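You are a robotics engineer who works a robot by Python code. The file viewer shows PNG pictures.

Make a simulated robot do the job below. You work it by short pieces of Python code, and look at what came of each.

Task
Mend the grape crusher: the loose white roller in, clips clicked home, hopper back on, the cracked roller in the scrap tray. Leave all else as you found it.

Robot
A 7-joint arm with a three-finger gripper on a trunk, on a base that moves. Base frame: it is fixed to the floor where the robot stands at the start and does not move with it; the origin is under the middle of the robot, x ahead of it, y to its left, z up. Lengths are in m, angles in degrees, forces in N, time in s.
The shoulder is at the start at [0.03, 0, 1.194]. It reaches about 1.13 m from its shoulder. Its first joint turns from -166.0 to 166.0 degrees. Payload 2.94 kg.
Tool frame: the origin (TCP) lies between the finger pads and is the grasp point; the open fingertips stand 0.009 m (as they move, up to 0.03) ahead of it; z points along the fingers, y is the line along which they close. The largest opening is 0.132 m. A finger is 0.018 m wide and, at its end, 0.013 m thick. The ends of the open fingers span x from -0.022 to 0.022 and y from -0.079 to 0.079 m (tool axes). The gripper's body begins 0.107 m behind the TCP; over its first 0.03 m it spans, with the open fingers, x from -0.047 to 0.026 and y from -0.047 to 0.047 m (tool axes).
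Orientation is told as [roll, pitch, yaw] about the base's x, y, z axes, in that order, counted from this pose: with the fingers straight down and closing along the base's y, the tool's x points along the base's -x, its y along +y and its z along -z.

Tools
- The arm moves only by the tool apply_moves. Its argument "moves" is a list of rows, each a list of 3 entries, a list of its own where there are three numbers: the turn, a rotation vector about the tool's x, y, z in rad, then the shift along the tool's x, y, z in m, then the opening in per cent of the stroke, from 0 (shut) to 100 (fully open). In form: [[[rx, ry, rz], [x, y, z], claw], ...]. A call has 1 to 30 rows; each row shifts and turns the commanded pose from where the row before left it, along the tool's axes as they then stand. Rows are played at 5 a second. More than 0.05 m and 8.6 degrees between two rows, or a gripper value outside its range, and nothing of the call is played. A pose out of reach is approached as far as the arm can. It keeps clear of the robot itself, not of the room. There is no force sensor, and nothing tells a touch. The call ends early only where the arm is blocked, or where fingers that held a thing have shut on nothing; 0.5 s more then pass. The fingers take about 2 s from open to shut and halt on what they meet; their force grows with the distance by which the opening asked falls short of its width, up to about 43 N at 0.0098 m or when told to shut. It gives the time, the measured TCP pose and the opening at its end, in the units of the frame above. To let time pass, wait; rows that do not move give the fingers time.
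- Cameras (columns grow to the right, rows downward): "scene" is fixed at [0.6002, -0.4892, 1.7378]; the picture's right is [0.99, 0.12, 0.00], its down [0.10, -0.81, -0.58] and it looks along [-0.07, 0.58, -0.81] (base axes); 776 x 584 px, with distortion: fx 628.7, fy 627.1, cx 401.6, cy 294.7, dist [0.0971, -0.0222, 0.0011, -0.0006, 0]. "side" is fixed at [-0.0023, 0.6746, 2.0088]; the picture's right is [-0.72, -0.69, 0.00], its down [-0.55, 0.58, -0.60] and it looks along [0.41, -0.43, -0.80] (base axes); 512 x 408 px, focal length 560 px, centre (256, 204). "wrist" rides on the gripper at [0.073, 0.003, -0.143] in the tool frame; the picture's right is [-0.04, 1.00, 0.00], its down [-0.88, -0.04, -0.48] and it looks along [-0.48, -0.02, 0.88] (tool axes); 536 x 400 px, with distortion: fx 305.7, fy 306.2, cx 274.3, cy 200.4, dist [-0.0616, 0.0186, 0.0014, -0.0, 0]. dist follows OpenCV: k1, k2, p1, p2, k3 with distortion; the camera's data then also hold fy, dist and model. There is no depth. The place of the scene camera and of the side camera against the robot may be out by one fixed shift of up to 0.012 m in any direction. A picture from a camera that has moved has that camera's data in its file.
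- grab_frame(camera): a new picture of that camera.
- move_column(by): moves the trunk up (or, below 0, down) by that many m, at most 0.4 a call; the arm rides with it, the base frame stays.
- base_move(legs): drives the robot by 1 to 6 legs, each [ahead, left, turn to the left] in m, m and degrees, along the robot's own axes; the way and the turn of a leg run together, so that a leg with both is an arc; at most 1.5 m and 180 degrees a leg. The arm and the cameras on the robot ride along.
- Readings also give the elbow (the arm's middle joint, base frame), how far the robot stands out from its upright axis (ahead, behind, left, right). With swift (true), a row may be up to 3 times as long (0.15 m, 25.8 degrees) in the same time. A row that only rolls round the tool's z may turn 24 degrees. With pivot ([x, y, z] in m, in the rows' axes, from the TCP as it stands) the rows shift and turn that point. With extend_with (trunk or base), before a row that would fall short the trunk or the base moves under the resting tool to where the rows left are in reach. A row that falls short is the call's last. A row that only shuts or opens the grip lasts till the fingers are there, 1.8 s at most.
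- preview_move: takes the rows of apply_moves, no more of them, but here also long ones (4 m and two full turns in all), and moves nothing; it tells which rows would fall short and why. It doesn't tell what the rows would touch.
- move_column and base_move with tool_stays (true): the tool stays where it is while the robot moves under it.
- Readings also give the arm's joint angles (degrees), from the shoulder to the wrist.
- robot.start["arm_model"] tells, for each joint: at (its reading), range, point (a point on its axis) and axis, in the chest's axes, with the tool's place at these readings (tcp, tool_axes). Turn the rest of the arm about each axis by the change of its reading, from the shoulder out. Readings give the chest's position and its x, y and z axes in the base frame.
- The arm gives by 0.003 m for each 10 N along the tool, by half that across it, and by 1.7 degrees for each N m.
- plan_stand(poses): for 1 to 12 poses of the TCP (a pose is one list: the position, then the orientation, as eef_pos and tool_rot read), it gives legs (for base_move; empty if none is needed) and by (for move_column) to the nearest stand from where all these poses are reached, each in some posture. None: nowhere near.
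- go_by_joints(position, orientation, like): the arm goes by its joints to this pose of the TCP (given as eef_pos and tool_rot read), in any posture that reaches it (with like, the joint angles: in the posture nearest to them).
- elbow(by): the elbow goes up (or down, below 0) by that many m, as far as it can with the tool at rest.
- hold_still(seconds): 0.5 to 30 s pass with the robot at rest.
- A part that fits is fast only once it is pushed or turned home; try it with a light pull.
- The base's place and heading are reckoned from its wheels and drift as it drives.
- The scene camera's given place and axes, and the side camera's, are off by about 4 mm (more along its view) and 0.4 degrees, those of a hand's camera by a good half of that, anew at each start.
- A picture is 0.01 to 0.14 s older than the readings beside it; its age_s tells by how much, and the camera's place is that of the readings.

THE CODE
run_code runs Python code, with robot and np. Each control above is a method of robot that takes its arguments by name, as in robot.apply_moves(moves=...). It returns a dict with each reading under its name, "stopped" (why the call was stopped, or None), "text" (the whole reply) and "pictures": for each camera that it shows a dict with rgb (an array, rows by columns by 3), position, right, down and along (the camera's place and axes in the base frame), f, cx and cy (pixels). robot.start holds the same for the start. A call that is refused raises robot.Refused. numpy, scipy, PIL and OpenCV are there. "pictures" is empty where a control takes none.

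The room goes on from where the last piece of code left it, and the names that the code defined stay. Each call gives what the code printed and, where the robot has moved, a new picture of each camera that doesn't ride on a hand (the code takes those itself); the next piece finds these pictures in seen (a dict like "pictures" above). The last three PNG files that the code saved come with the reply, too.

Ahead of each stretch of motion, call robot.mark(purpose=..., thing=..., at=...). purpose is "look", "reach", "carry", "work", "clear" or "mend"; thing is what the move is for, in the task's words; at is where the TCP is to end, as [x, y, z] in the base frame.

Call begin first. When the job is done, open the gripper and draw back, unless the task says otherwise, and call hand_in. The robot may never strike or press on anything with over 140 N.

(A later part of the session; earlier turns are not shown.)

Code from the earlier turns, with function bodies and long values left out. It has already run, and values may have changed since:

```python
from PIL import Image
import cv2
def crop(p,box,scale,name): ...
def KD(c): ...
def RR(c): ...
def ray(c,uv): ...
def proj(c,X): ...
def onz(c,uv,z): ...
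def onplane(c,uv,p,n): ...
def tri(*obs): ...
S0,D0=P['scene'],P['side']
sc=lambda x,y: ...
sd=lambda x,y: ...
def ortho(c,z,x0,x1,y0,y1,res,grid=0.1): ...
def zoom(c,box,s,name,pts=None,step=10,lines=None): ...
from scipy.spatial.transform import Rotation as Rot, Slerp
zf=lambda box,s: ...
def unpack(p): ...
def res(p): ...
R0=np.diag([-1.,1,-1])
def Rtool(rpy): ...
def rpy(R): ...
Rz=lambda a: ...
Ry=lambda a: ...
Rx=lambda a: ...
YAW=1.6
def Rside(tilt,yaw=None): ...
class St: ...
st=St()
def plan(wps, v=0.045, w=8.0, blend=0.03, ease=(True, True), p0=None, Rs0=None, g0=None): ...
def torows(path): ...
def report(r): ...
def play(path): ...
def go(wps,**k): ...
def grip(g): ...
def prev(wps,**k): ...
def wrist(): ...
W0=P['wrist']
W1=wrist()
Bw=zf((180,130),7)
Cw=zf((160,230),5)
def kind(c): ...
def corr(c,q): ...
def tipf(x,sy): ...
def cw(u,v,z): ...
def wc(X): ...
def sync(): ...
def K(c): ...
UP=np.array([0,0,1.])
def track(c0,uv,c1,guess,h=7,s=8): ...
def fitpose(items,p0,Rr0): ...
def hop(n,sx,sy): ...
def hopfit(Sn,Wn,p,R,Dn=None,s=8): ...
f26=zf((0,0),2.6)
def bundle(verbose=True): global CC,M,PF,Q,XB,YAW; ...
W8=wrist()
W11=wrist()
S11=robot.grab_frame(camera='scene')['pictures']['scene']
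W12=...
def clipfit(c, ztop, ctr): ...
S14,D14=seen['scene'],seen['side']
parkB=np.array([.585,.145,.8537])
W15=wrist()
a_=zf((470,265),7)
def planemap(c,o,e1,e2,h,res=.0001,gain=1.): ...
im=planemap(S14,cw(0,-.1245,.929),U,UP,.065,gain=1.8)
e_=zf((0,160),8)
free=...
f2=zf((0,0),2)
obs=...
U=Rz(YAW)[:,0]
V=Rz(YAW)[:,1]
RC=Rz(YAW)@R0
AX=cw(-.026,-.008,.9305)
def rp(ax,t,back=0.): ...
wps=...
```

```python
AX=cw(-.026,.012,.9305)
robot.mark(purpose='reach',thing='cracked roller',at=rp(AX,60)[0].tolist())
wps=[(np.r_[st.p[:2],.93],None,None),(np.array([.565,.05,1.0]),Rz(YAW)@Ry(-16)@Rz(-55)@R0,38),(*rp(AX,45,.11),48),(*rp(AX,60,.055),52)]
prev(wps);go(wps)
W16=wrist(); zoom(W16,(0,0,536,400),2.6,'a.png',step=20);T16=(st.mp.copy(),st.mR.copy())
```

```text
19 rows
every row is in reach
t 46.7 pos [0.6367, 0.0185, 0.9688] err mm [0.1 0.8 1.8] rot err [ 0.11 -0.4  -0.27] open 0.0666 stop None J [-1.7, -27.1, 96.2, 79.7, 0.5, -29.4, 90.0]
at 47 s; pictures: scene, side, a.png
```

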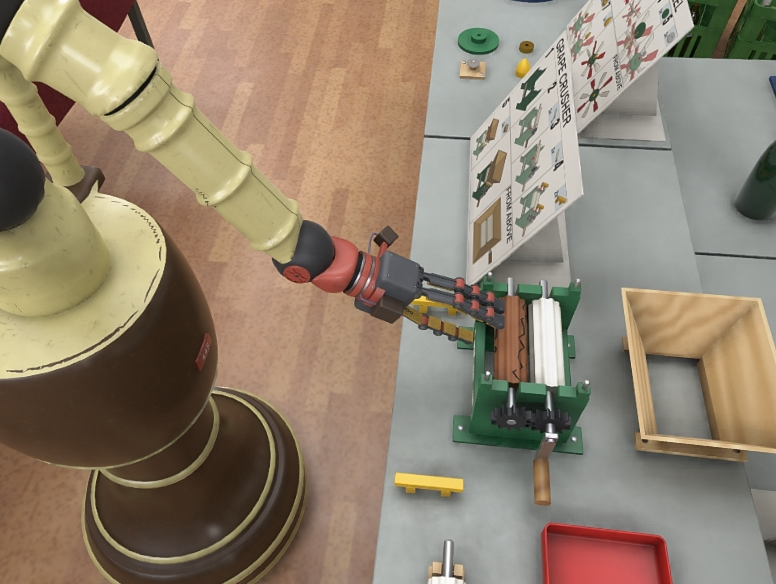

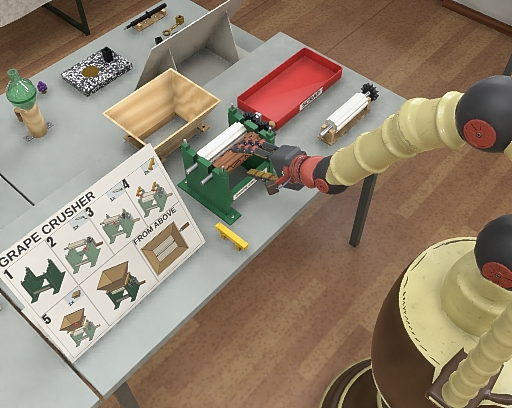

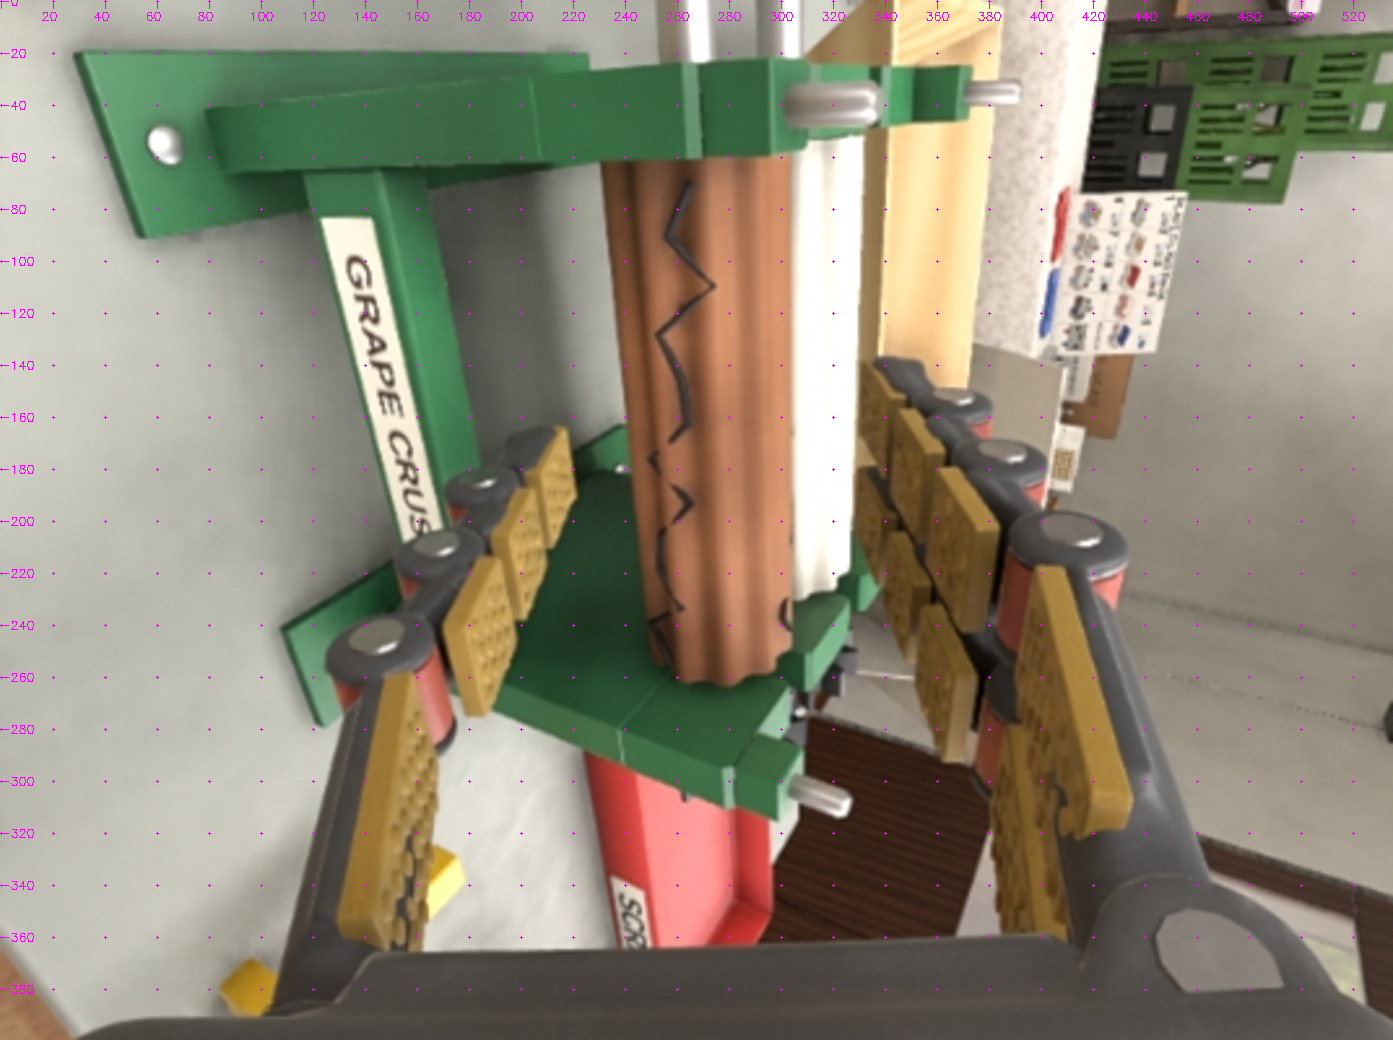

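```python
S16,D16=seen['scene'],seen['side']
def edge_plane(c,pts):
    k=K(c);ds=np.array([ray(k,p)[1] for p in pts]);n=np.linalg.svd(ds)[2][-1];return k['position'],n
def cyl_from_edges(c,L,Rr,r):
    o,n1=edge_plane(c,L);_,n2=edge_plane(c,Rr);k=K(c)
    mid=ray(k,(np.mean(L,0)+np.mean(Rr,0))/2)[1]
    n1*=np.sign(n1@mid);n2*=np.sign(n2@mid);a=np.cross(n1,n2);a/=np.linalg.norm(a)
    x=np.linalg.solve(np.array([n1,n2,a]),[r,r,0]);return o+x,a
def findedge(c,row,u0,w=4):
    im=c['rgb'][row-1:row+2].astype(float).mean(0);u0=int(round(u0));seg=im[u0-w:u0+w+1]
    g=np.linalg.norm(np.diff(seg,axis=0),axis=1);i=g.argmax();lo,hi=max(i-1,0),min(i+2,len(g))
    return (u0-w+.5+np.sum(np.arange(lo,hi)*g[lo:hi])/g[lo:hi].sum(),row)
L=[findedge(W16,r,np.interp(r,[65,240],[231,249]),3) for r in range(70,241,10)];Rr=[findedge(W16,r,304,3) for r in range(70,225,10)]
o,a=cyl_from_edges(W16,L,Rr,.025)
for v in(-.07,.012,.07):
    X=o+a*(v-wc(o)[1])/(a@V);print(wc(X),st.mR.T@(X-st.mp))
print(st.mR.T@(AX-st.mp))
zoom(K(W16),(200,0,400,330),4,'a.png',pts=[cw(sx*.065,sy*.085,.9895) for sx in(-1,1) for sy in(-1,1)]+[cw(-.026,.105,.9305),cw(.026,.105,.9305)])
print(st.last['text'])
```

```text
[-0.0204 -0.07    0.9278] [-0.0825 -0.0014  0.0803]
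[-0.0186  0.012   0.9266] [-0.0005 -0.0019  0.0822]
[-0.0173  0.07    0.9257] [ 0.0575 -0.0022  0.0836]
[-0.0005 -0.0021  0.0738]
time: 46.7
eef_pos: [0.6367, 0.0185, 0.9688]
tool_rot: [60.4, 0.1, -88.7]
opening: 0.0666
joint angles: [-1.7, -27.1, 96.2, 79.7, 0.5, -29.4, 90.0]
elbow: [0.1513, 0.0034, 1.4345]
joints allow a turn about the tool's z of: [80.0, -260.0]
trunk travel left (down, up): [-0.257, 0.283]
robot x, y, heading: [0.0015, -0.0007, 0.3]
stands out: [0.685, 0.27, 0.274, 0.27]
chest position: [0.0042, 0.0014, 1.1942]
chest axes: [[1.0, 0.0, -0.003], [0.0, 1.0, -0.001], [0.003, 0.001, 1.0]]
at 47 s; pictures: a.png
```

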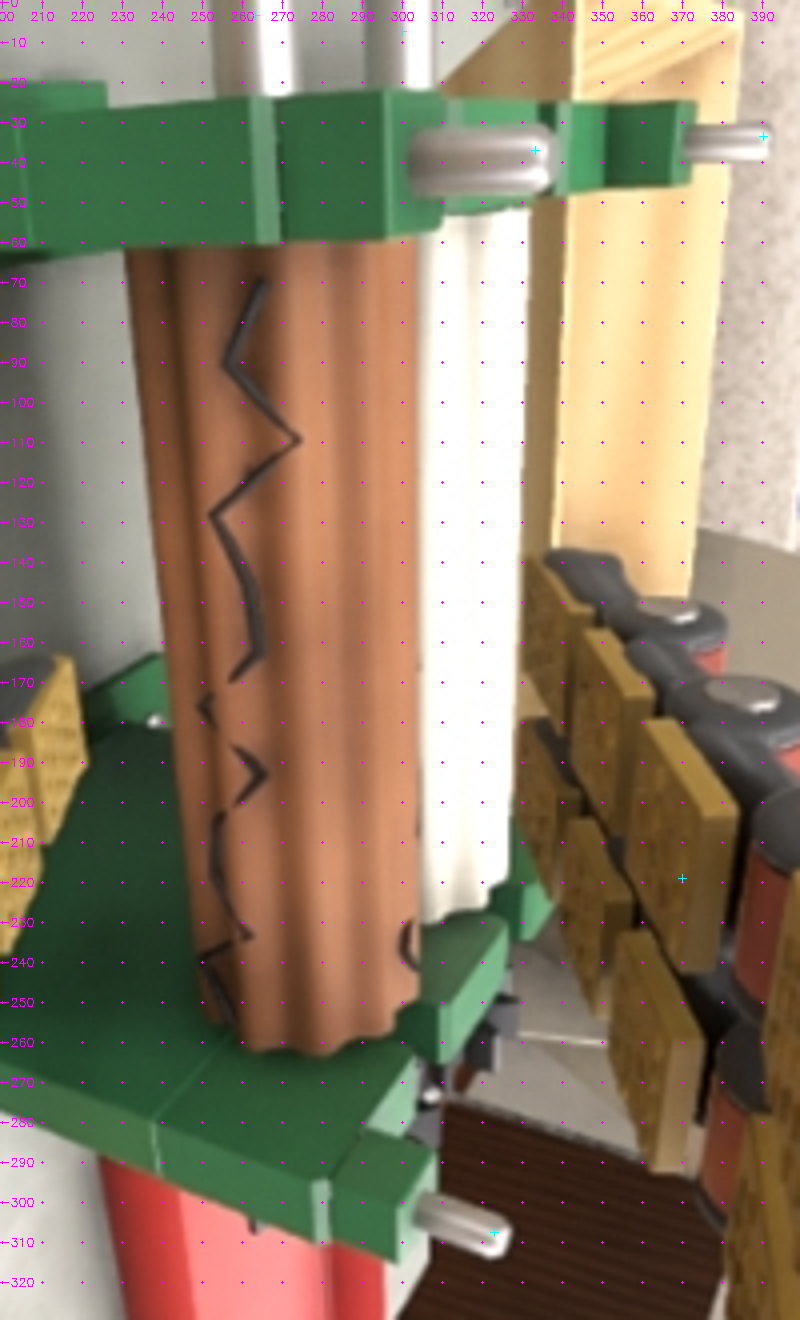

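```python
sync()
go([(*rp(AX,60),47)],v=.02)
print(st.mR.T@(AX-st.mp))
grip(0)
W17=wrist(); zoom(W17,(0,0,536,400),2.6,'a.png',step=20);T17=(st.mp.copy(),st.mR.copy())
S17=robot.grab_frame(camera='scene')['pictures']['scene'];zoom(S17,(460,265,610,445),7,'b.png')
D17=robot.grab_frame(camera='side')['pictures']['side'];zoom(D17,(190,105,290,190),12,'c.png')
print(st.mR.T@(AX-st.mp))
```

```text
t 48.1 pos [0.6837, 0.0188, 0.9373] err mm [-0.6 -0.3 -2.2] rot err [ 0.1   0.   -0.27] open 0.0623 stop None J [-1.7, -15.1, 95.8, 68.1, 0.5, -29.0, 89.8]
[0.0003 0.0022 0.0174]
t 49.6 pos [0.6846, 0.0203, 0.9394] err mm [ 0.3  1.2 -0.1] rot err [-0.1  -0.   -0.17] open 0.0474 stop None J [-1.7, -15.2, 95.7, 68.2, 0.7, -29.1, 89.6]
[-0.0012 -0.0001  0.0176]
at 50 s; pictures: scene, side, a.png, b.png, c.png
```

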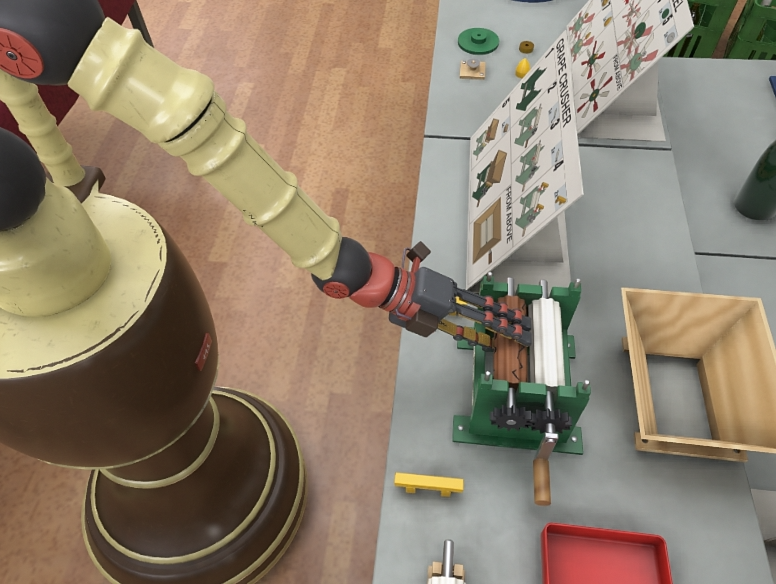

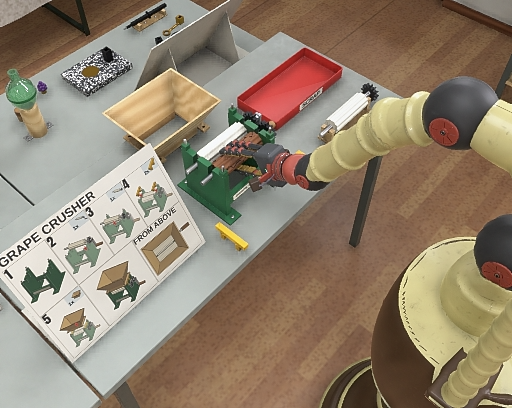

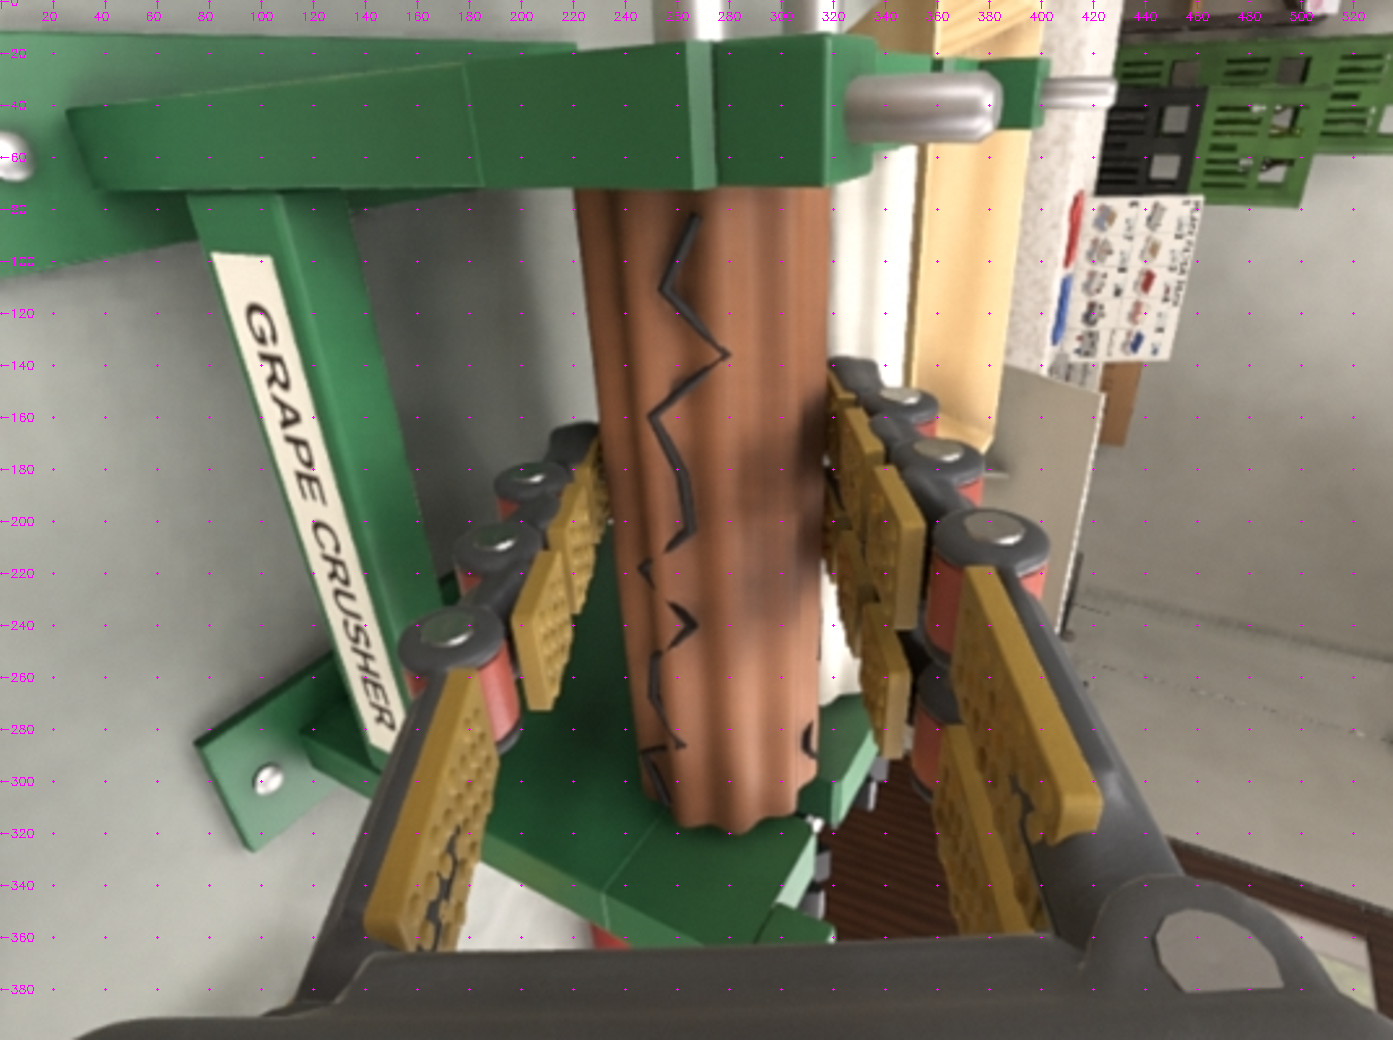

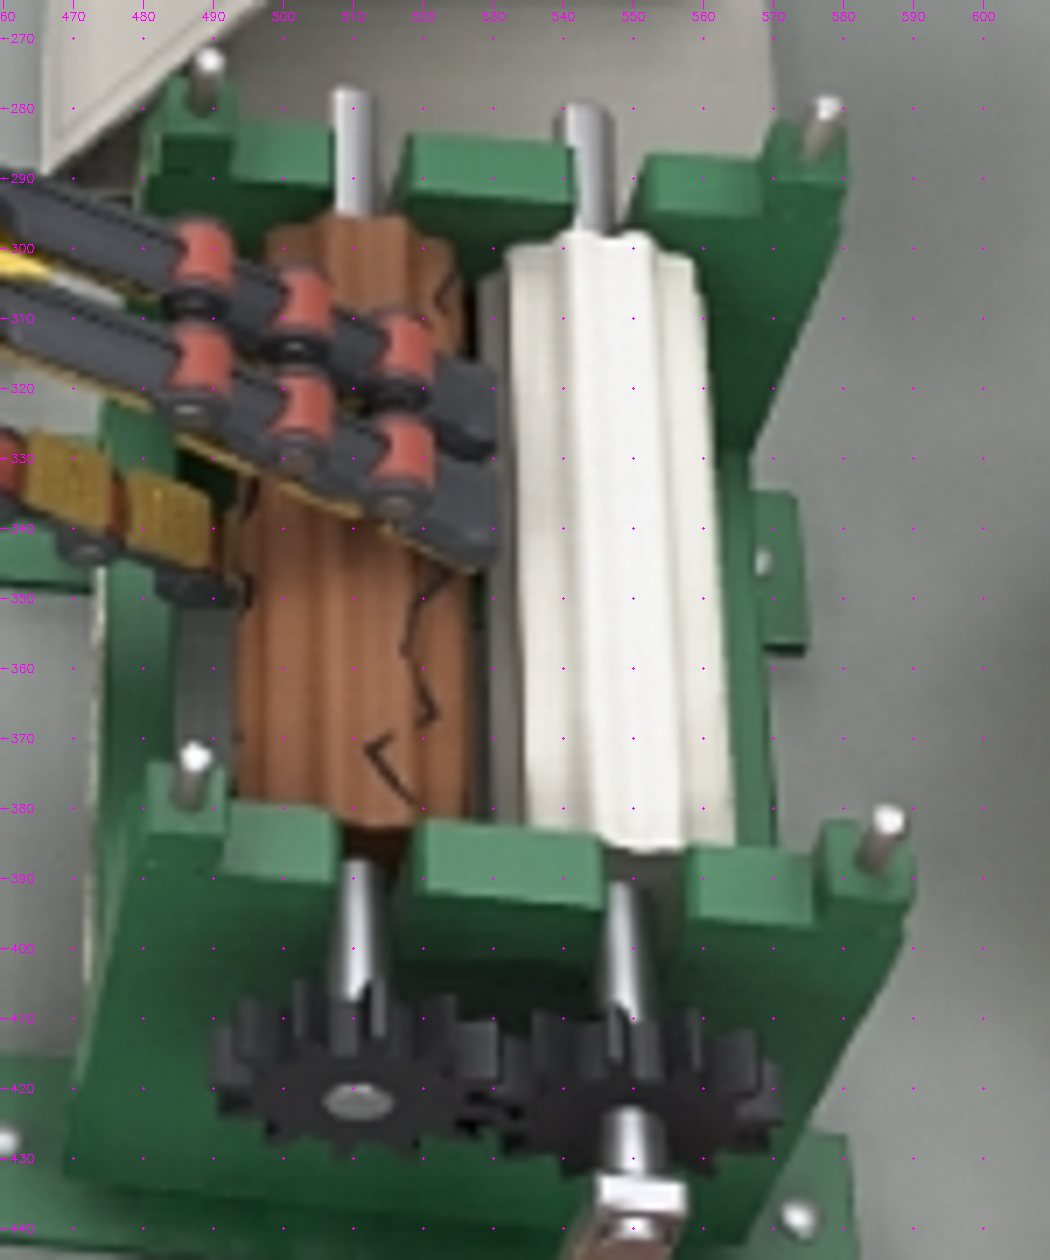

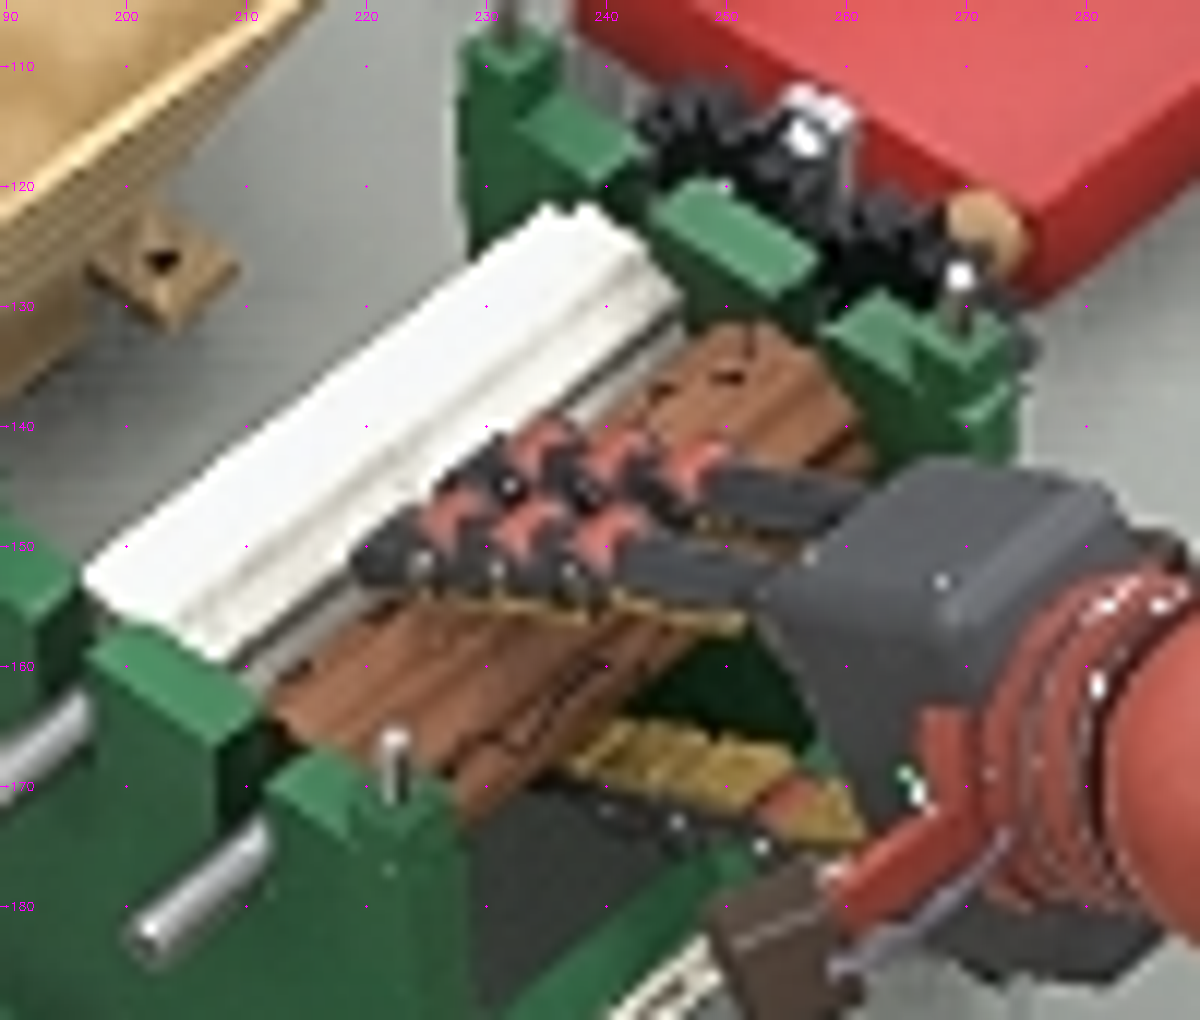

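```python
HS=np.array([0,5,10,15,20,25,30,36,45])*1e-3;AL=np.array([0,8,17,25,32,37,41,43,44.])
robot.mark(purpose='work',thing='cracked roller',at=rp(AX+UP*.05,16)[0].tolist())
wps=[(*rp(AX+UP*h,60-a),None,.008) for h,a in zip(HS[1:],AL[1:])]+[(*rp(AX+UP*.055,16),None,.012)]
prev(wps,w=4,blend=0);go(wps,w=4,blend=0)
W18=wrist(); zoom(W18,(0,0,536,400),2.6,'a.png',step=20);T18=(st.mp.copy(),st.mR.copy())
S18=robot.grab_frame(camera='scene')['pictures']['scene'];zoom(S18,(460,255,610,515),5,'b.png')
D18=robot.grab_frame(camera='side')['pictures']['side'];zoom(D18,(190,105,290,190),12,'c.png')
```

```text
16 rows
every row is in reach
t 53.5 pos [0.6951, 0.0192, 0.9997] err mm [ 0.2 -0.1 -3.1] rot err [-0.1  -0.   -0.17] open 0.0474 stop None J [-1.7, 2.0, 63.0, 61.6, -0.3, 37.0, 90.5]
at 53 s; pictures: scene, side, a.png, b.png, c.png
```

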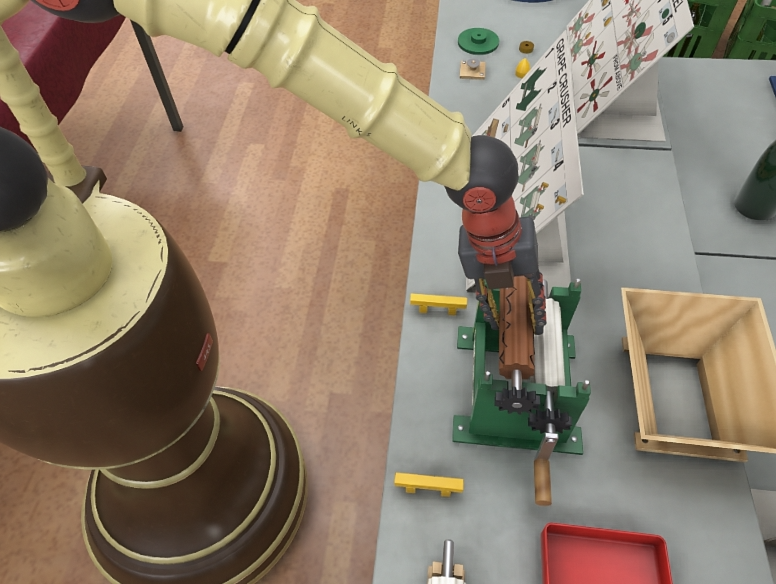

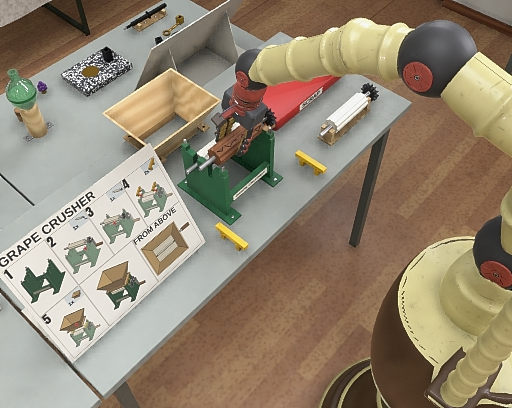

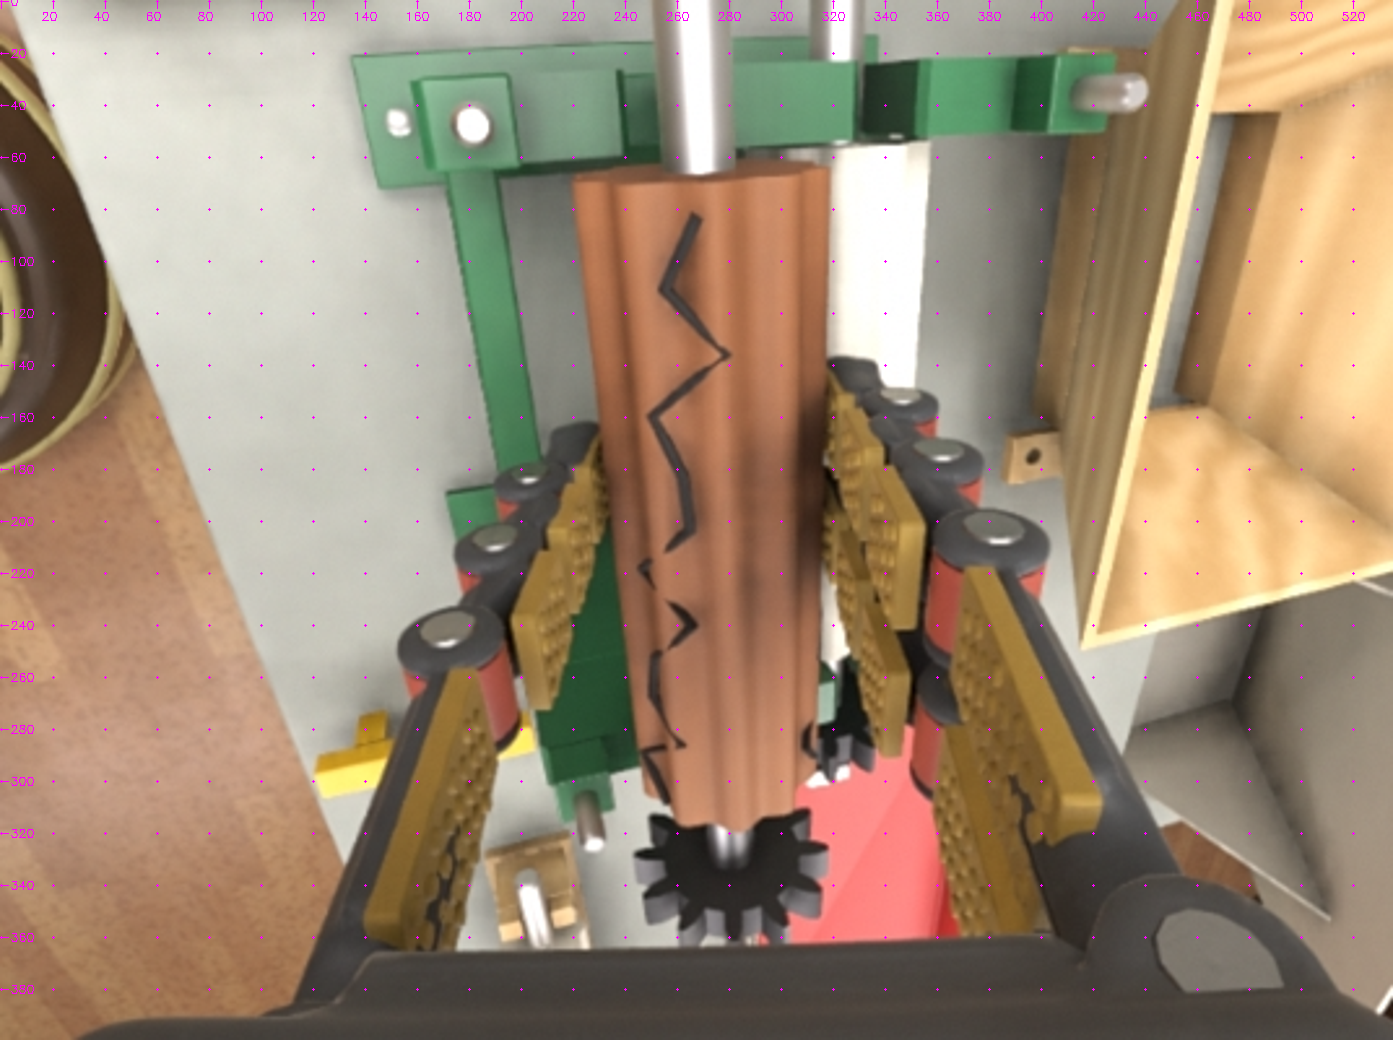

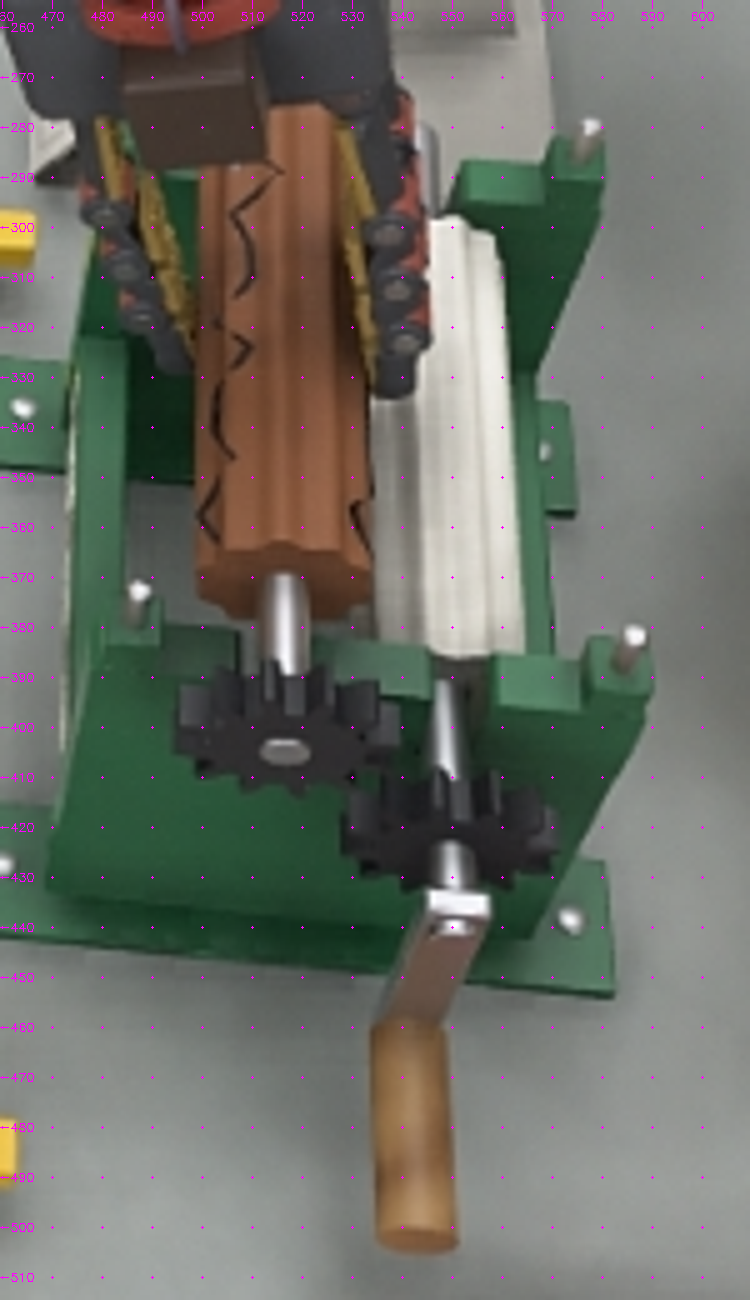

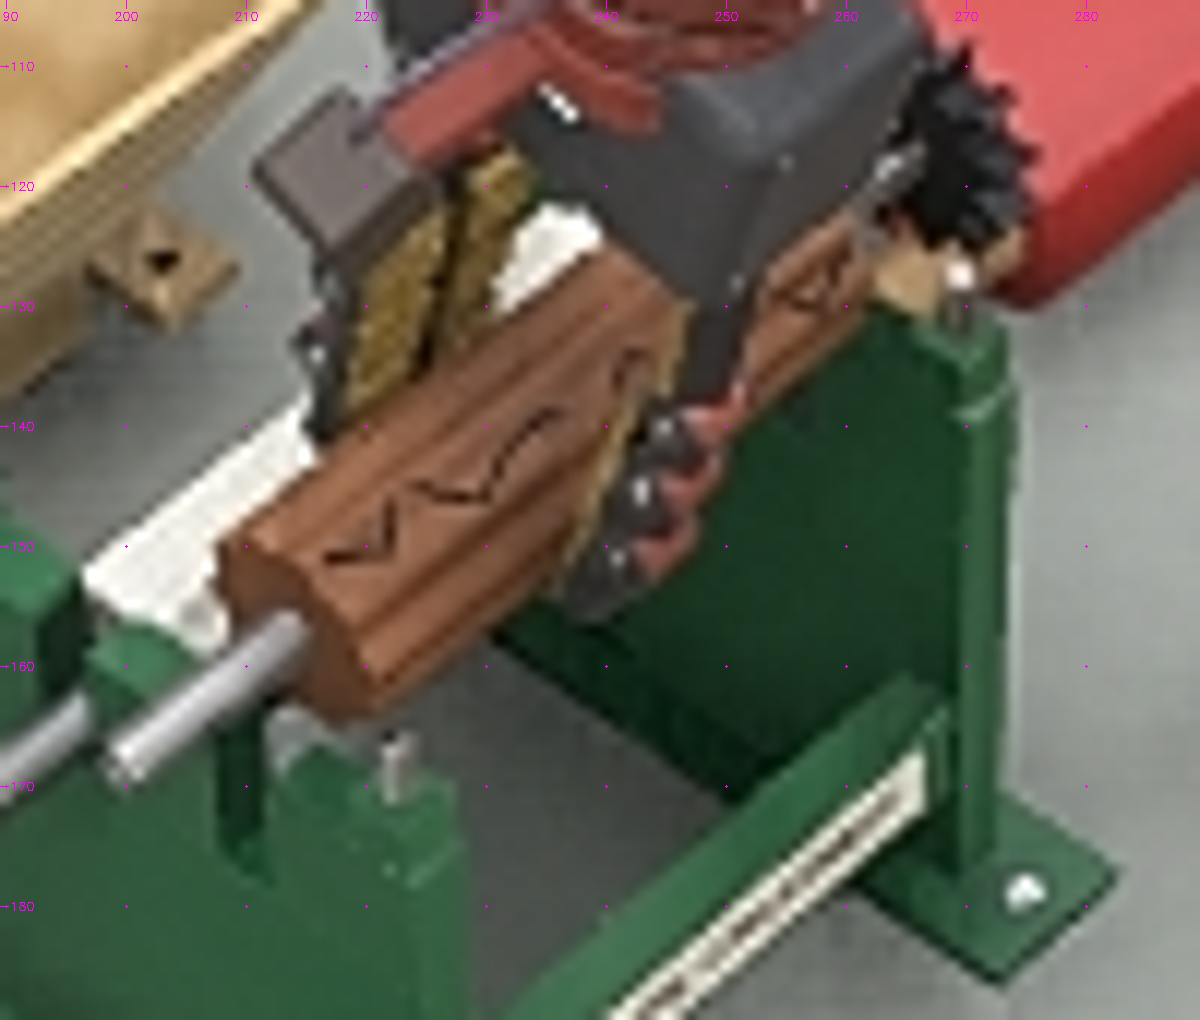

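```python
for q in[(542.5,523),(667,537)]: print(onz(K(S14),q,.835))
for q in[sd(822,88),sd(1015,190)]: print(onz(K(D0),q,.835))
for q in[Cw(82,490),Cw(936,447)]: print(onz(K(W0),q,.835))
print('floor',tri((K(W0),Cw(188,652)),(K(D0),sd(822,133)),(K(W1),Bw(1025,1200))),tri((K(W0),Cw(893,620)),(K(S0),sc(856,1246))))
TR=np.array([.83,-.36,.802+.0305])
wps=[(*rp(AX+UP*.115,16),None,.03),(*rp(np.array([.76,-.2,1.055]),14),None),(*rp(np.r_[TR[:2],.99],13),None),(*rp(TR+UP*.022,12),None,.03),(*rp(TR+UP*.002,12),None,.007)]
prev(wps,blend=.04)
```

```text
[ 0.761  -0.2174  0.835 ]
[ 0.9266 -0.2121  0.835 ]
[ 0.931 -0.54   0.835]
[ 0.7755 -0.5462  0.835 ]
[ 0.7789 -0.547   0.835 ]
[ 0.7693 -0.2171  0.835 ]
floor (array([ 0.9262, -0.5371,  0.8042]), [0.0004, 0.0011, 0.0008]) (array([ 0.9187, -0.2177,  0.8042]), [0.001, 0.001])
20 rows
every row is in reach
at 53 s; pictures: scene, side
```

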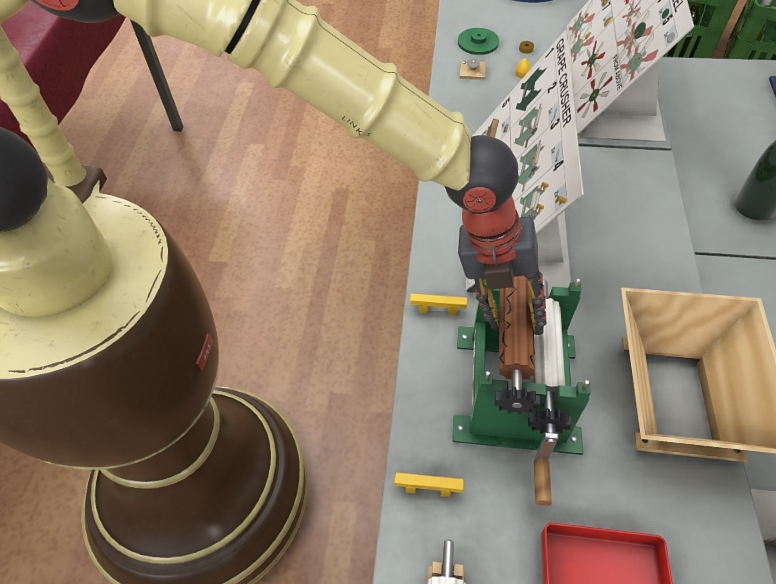

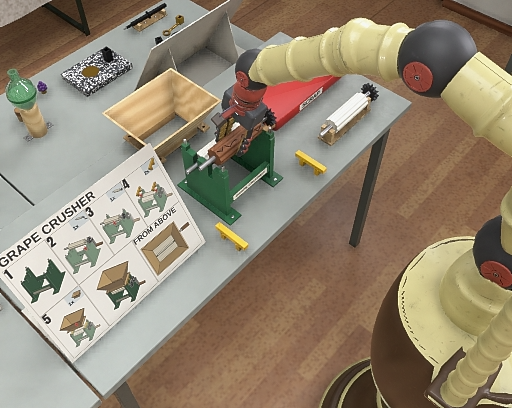

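```python
sync()
TR=np.array([.843,-.365,.8295])
RT=Rot.from_rotvec(U*np.radians(-1.7)).as_matrix()@Rside(13)
tp=lambda dz:TR+UP*dz-RT[:,2]*.018
robot.mark(purpose='carry',thing='cracked roller',at=tp(0).tolist())
wps=[(*rp(AX+UP*.115,16),None,.03),(*rp(np.array([.755,-.22,1.05]),16),None),(*rp(np.array([.83,-.36,.96]),15),None),(tp(.05),RT,None,.035),(tp(.018),RT,None,.025),(tp(0),RT,None,.007)]
prev(wps,blend=.035);go(wps,blend=.035)
W19=wrist(); zoom(W19,(0,0,536,400),2,'a.png',step=20);T19=(st.mp.copy(),st.mR.copy())
```

```text
20 rows
every row is in reach
t 58.8 pos [0.8378, -0.3645, 0.8489] err mm [-1.1  0.1  1.9] rot err [0.09 0.3  0.12] open 0.0474 stop None J [25.6, 65.4, 26.1, 21.7, 5.4, 54.5, 59.9]
at 59 s; pictures: scene, side, a.png
```

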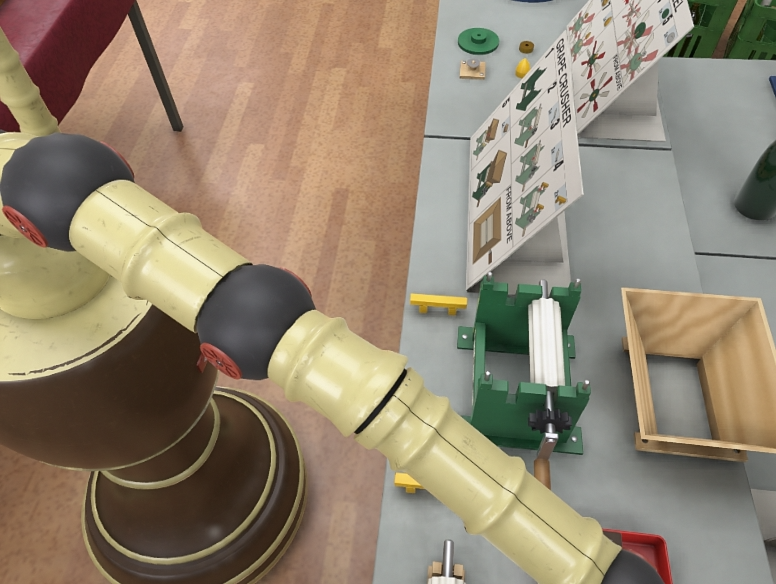

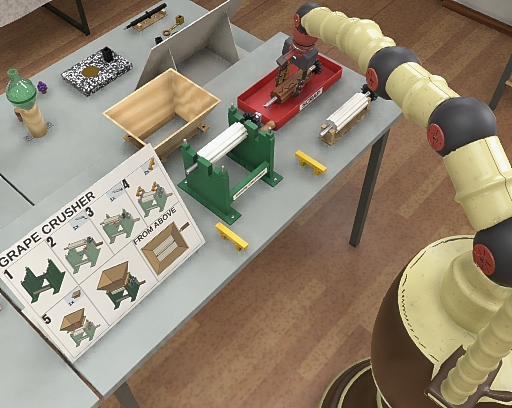

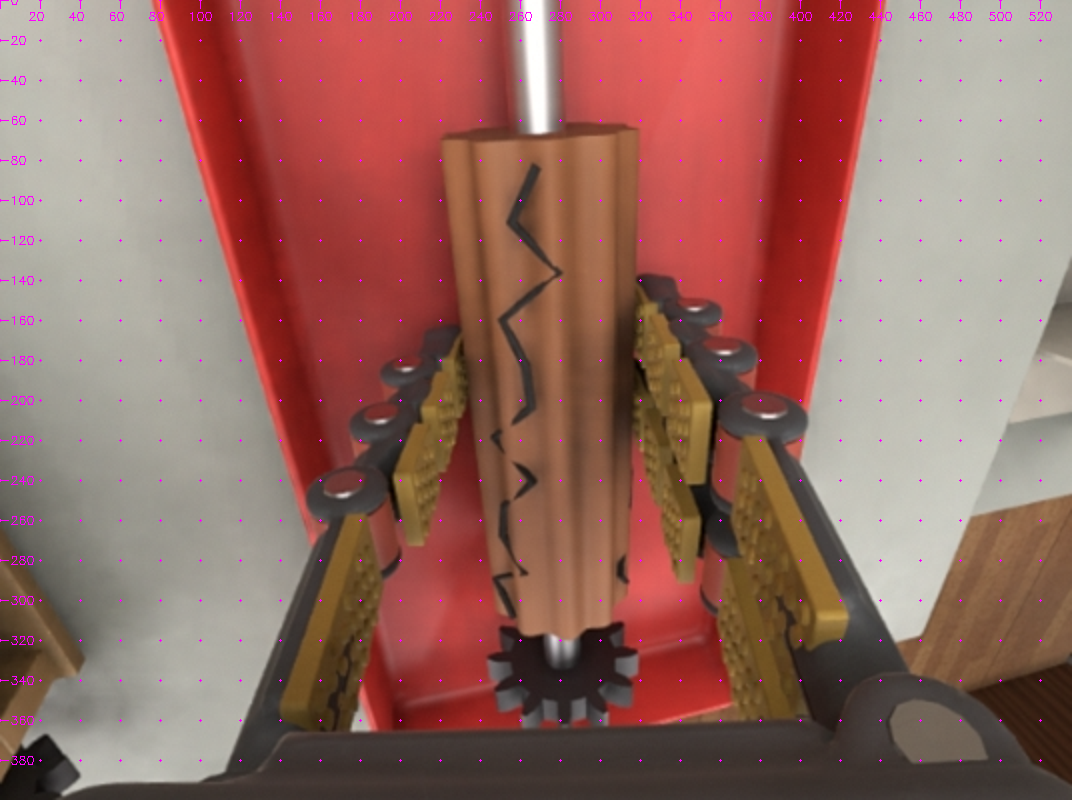

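```python
S19,D19=seen['scene'],seen['side']
go([(tp(-.003),None,None,.004)])
robot.mark(purpose='clear',thing='cracked roller',at=tp(.08).tolist())
grip(52);sync()
SP=np.array([.6366,-.370,.845])
robot.mark(purpose='reach',thing='white roller',at=rp(SP,30)[0].tolist())
wps=[(st.p-st.R[:,2]*.075,None,None),(*rp(np.array([.72,-.368,.945]),22),None),(*rp(SP,30,.095),None),(*rp(SP,30,.05),54)]
prev(wps);go(wps)
W20=wrist(); zoom(W20,(0,0,536,400),2.6,'a.png',step=20);T20=(st.mp.copy(),st.mR.copy())
zoom(S19,(460,265,610,445),7,'b.png')
```

```text
t 59.3 pos [0.8391, -0.3635, 0.8455] err mm [0.2 1.1 1.5] rot err [-0.1   0.1   0.03] open 0.0474 stop None J [25.6, 65.6, 25.9, 21.6, 5.3, 54.4, 60.0]
t 60.3 pos [0.8385, -0.3641, 0.845] err mm [-0.4  0.5  1. ] rot err [-0.01  0.3   0.02] open 0.0689 stop None J [25.6, 66.1, 25.6, 21.4, 5.4, 54.6, 59.9]
11 rows
every row is in reach
t 63.9 pos [0.6025, -0.3721, 0.9023] err mm [-0.1 -1.2 -1.6] rot err [ 0.4  -0.09  0.13] open 0.072 stop None J [40.8, 7.7, 74.3, 54.1, 46.1, 28.4, 9.4]
at 64 s; pictures: scene, side, a.png, b.png
```

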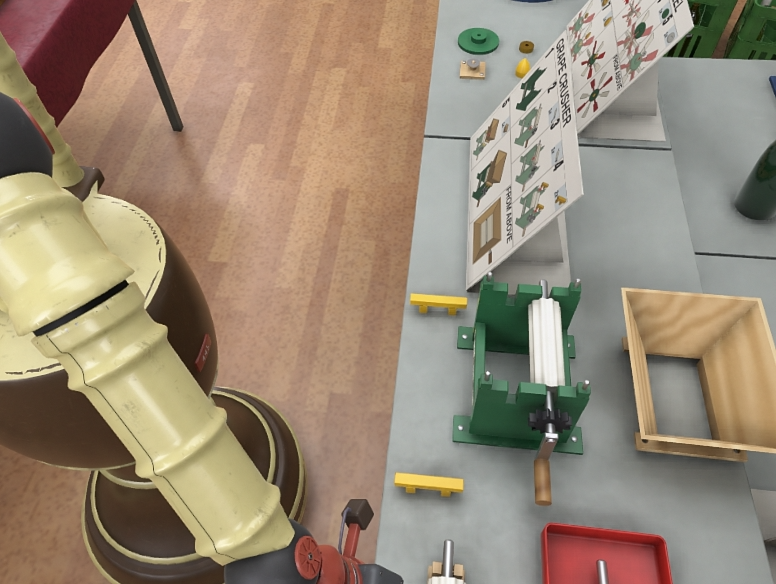

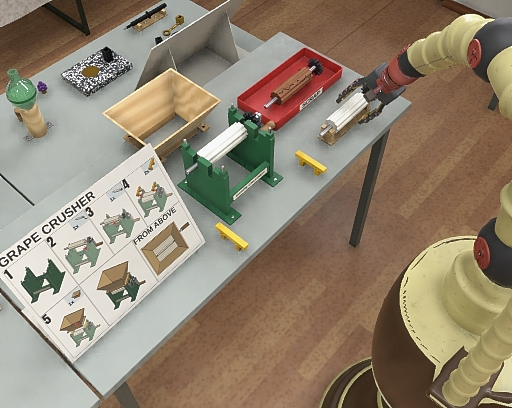

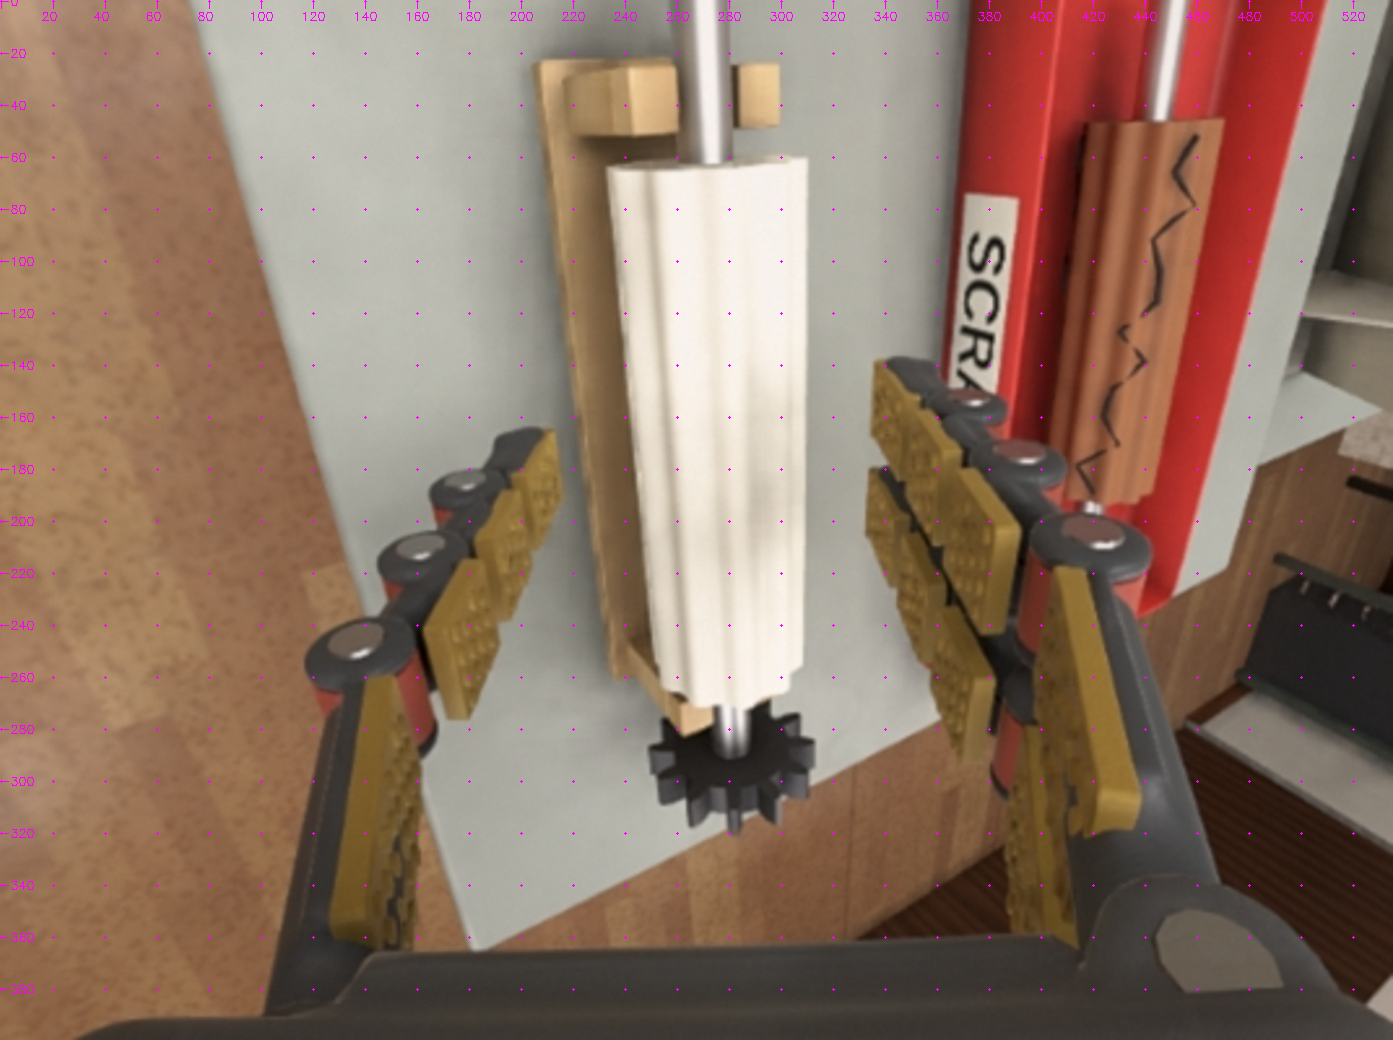

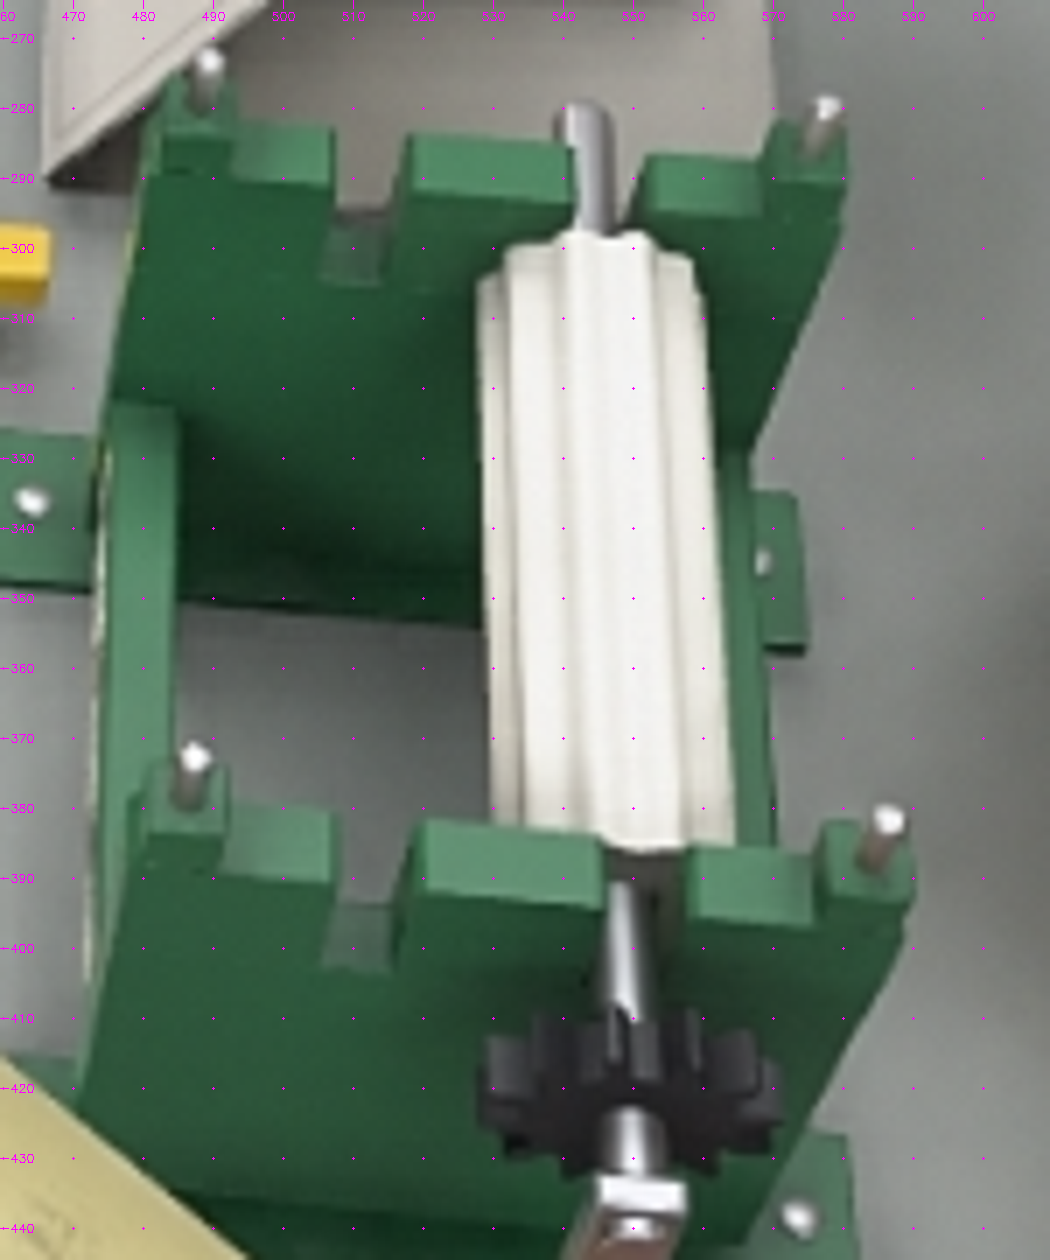

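```python
S20,D20=seen['scene'],seen['side']
def two(c,b1,b2,s,name):
    zoom(c,b1,s,'t1.png');zoom(c,b2,s,'t2.png');a=np.array(Image.open('t1.png'));b=np.array(Image.open('t2.png'))
    import os;os.remove('t1.png');os.remove('t2.png');Image.fromarray(np.vstack([a,b])).save(name)
two(W18,(210,45,330,85),(210,290,330,370),10,'a.png')
two(W20,(210,45,330,85),(210,245,330,325),10,'b.png')
```

```text
at 64 s; pictures: a.png, b.png
```

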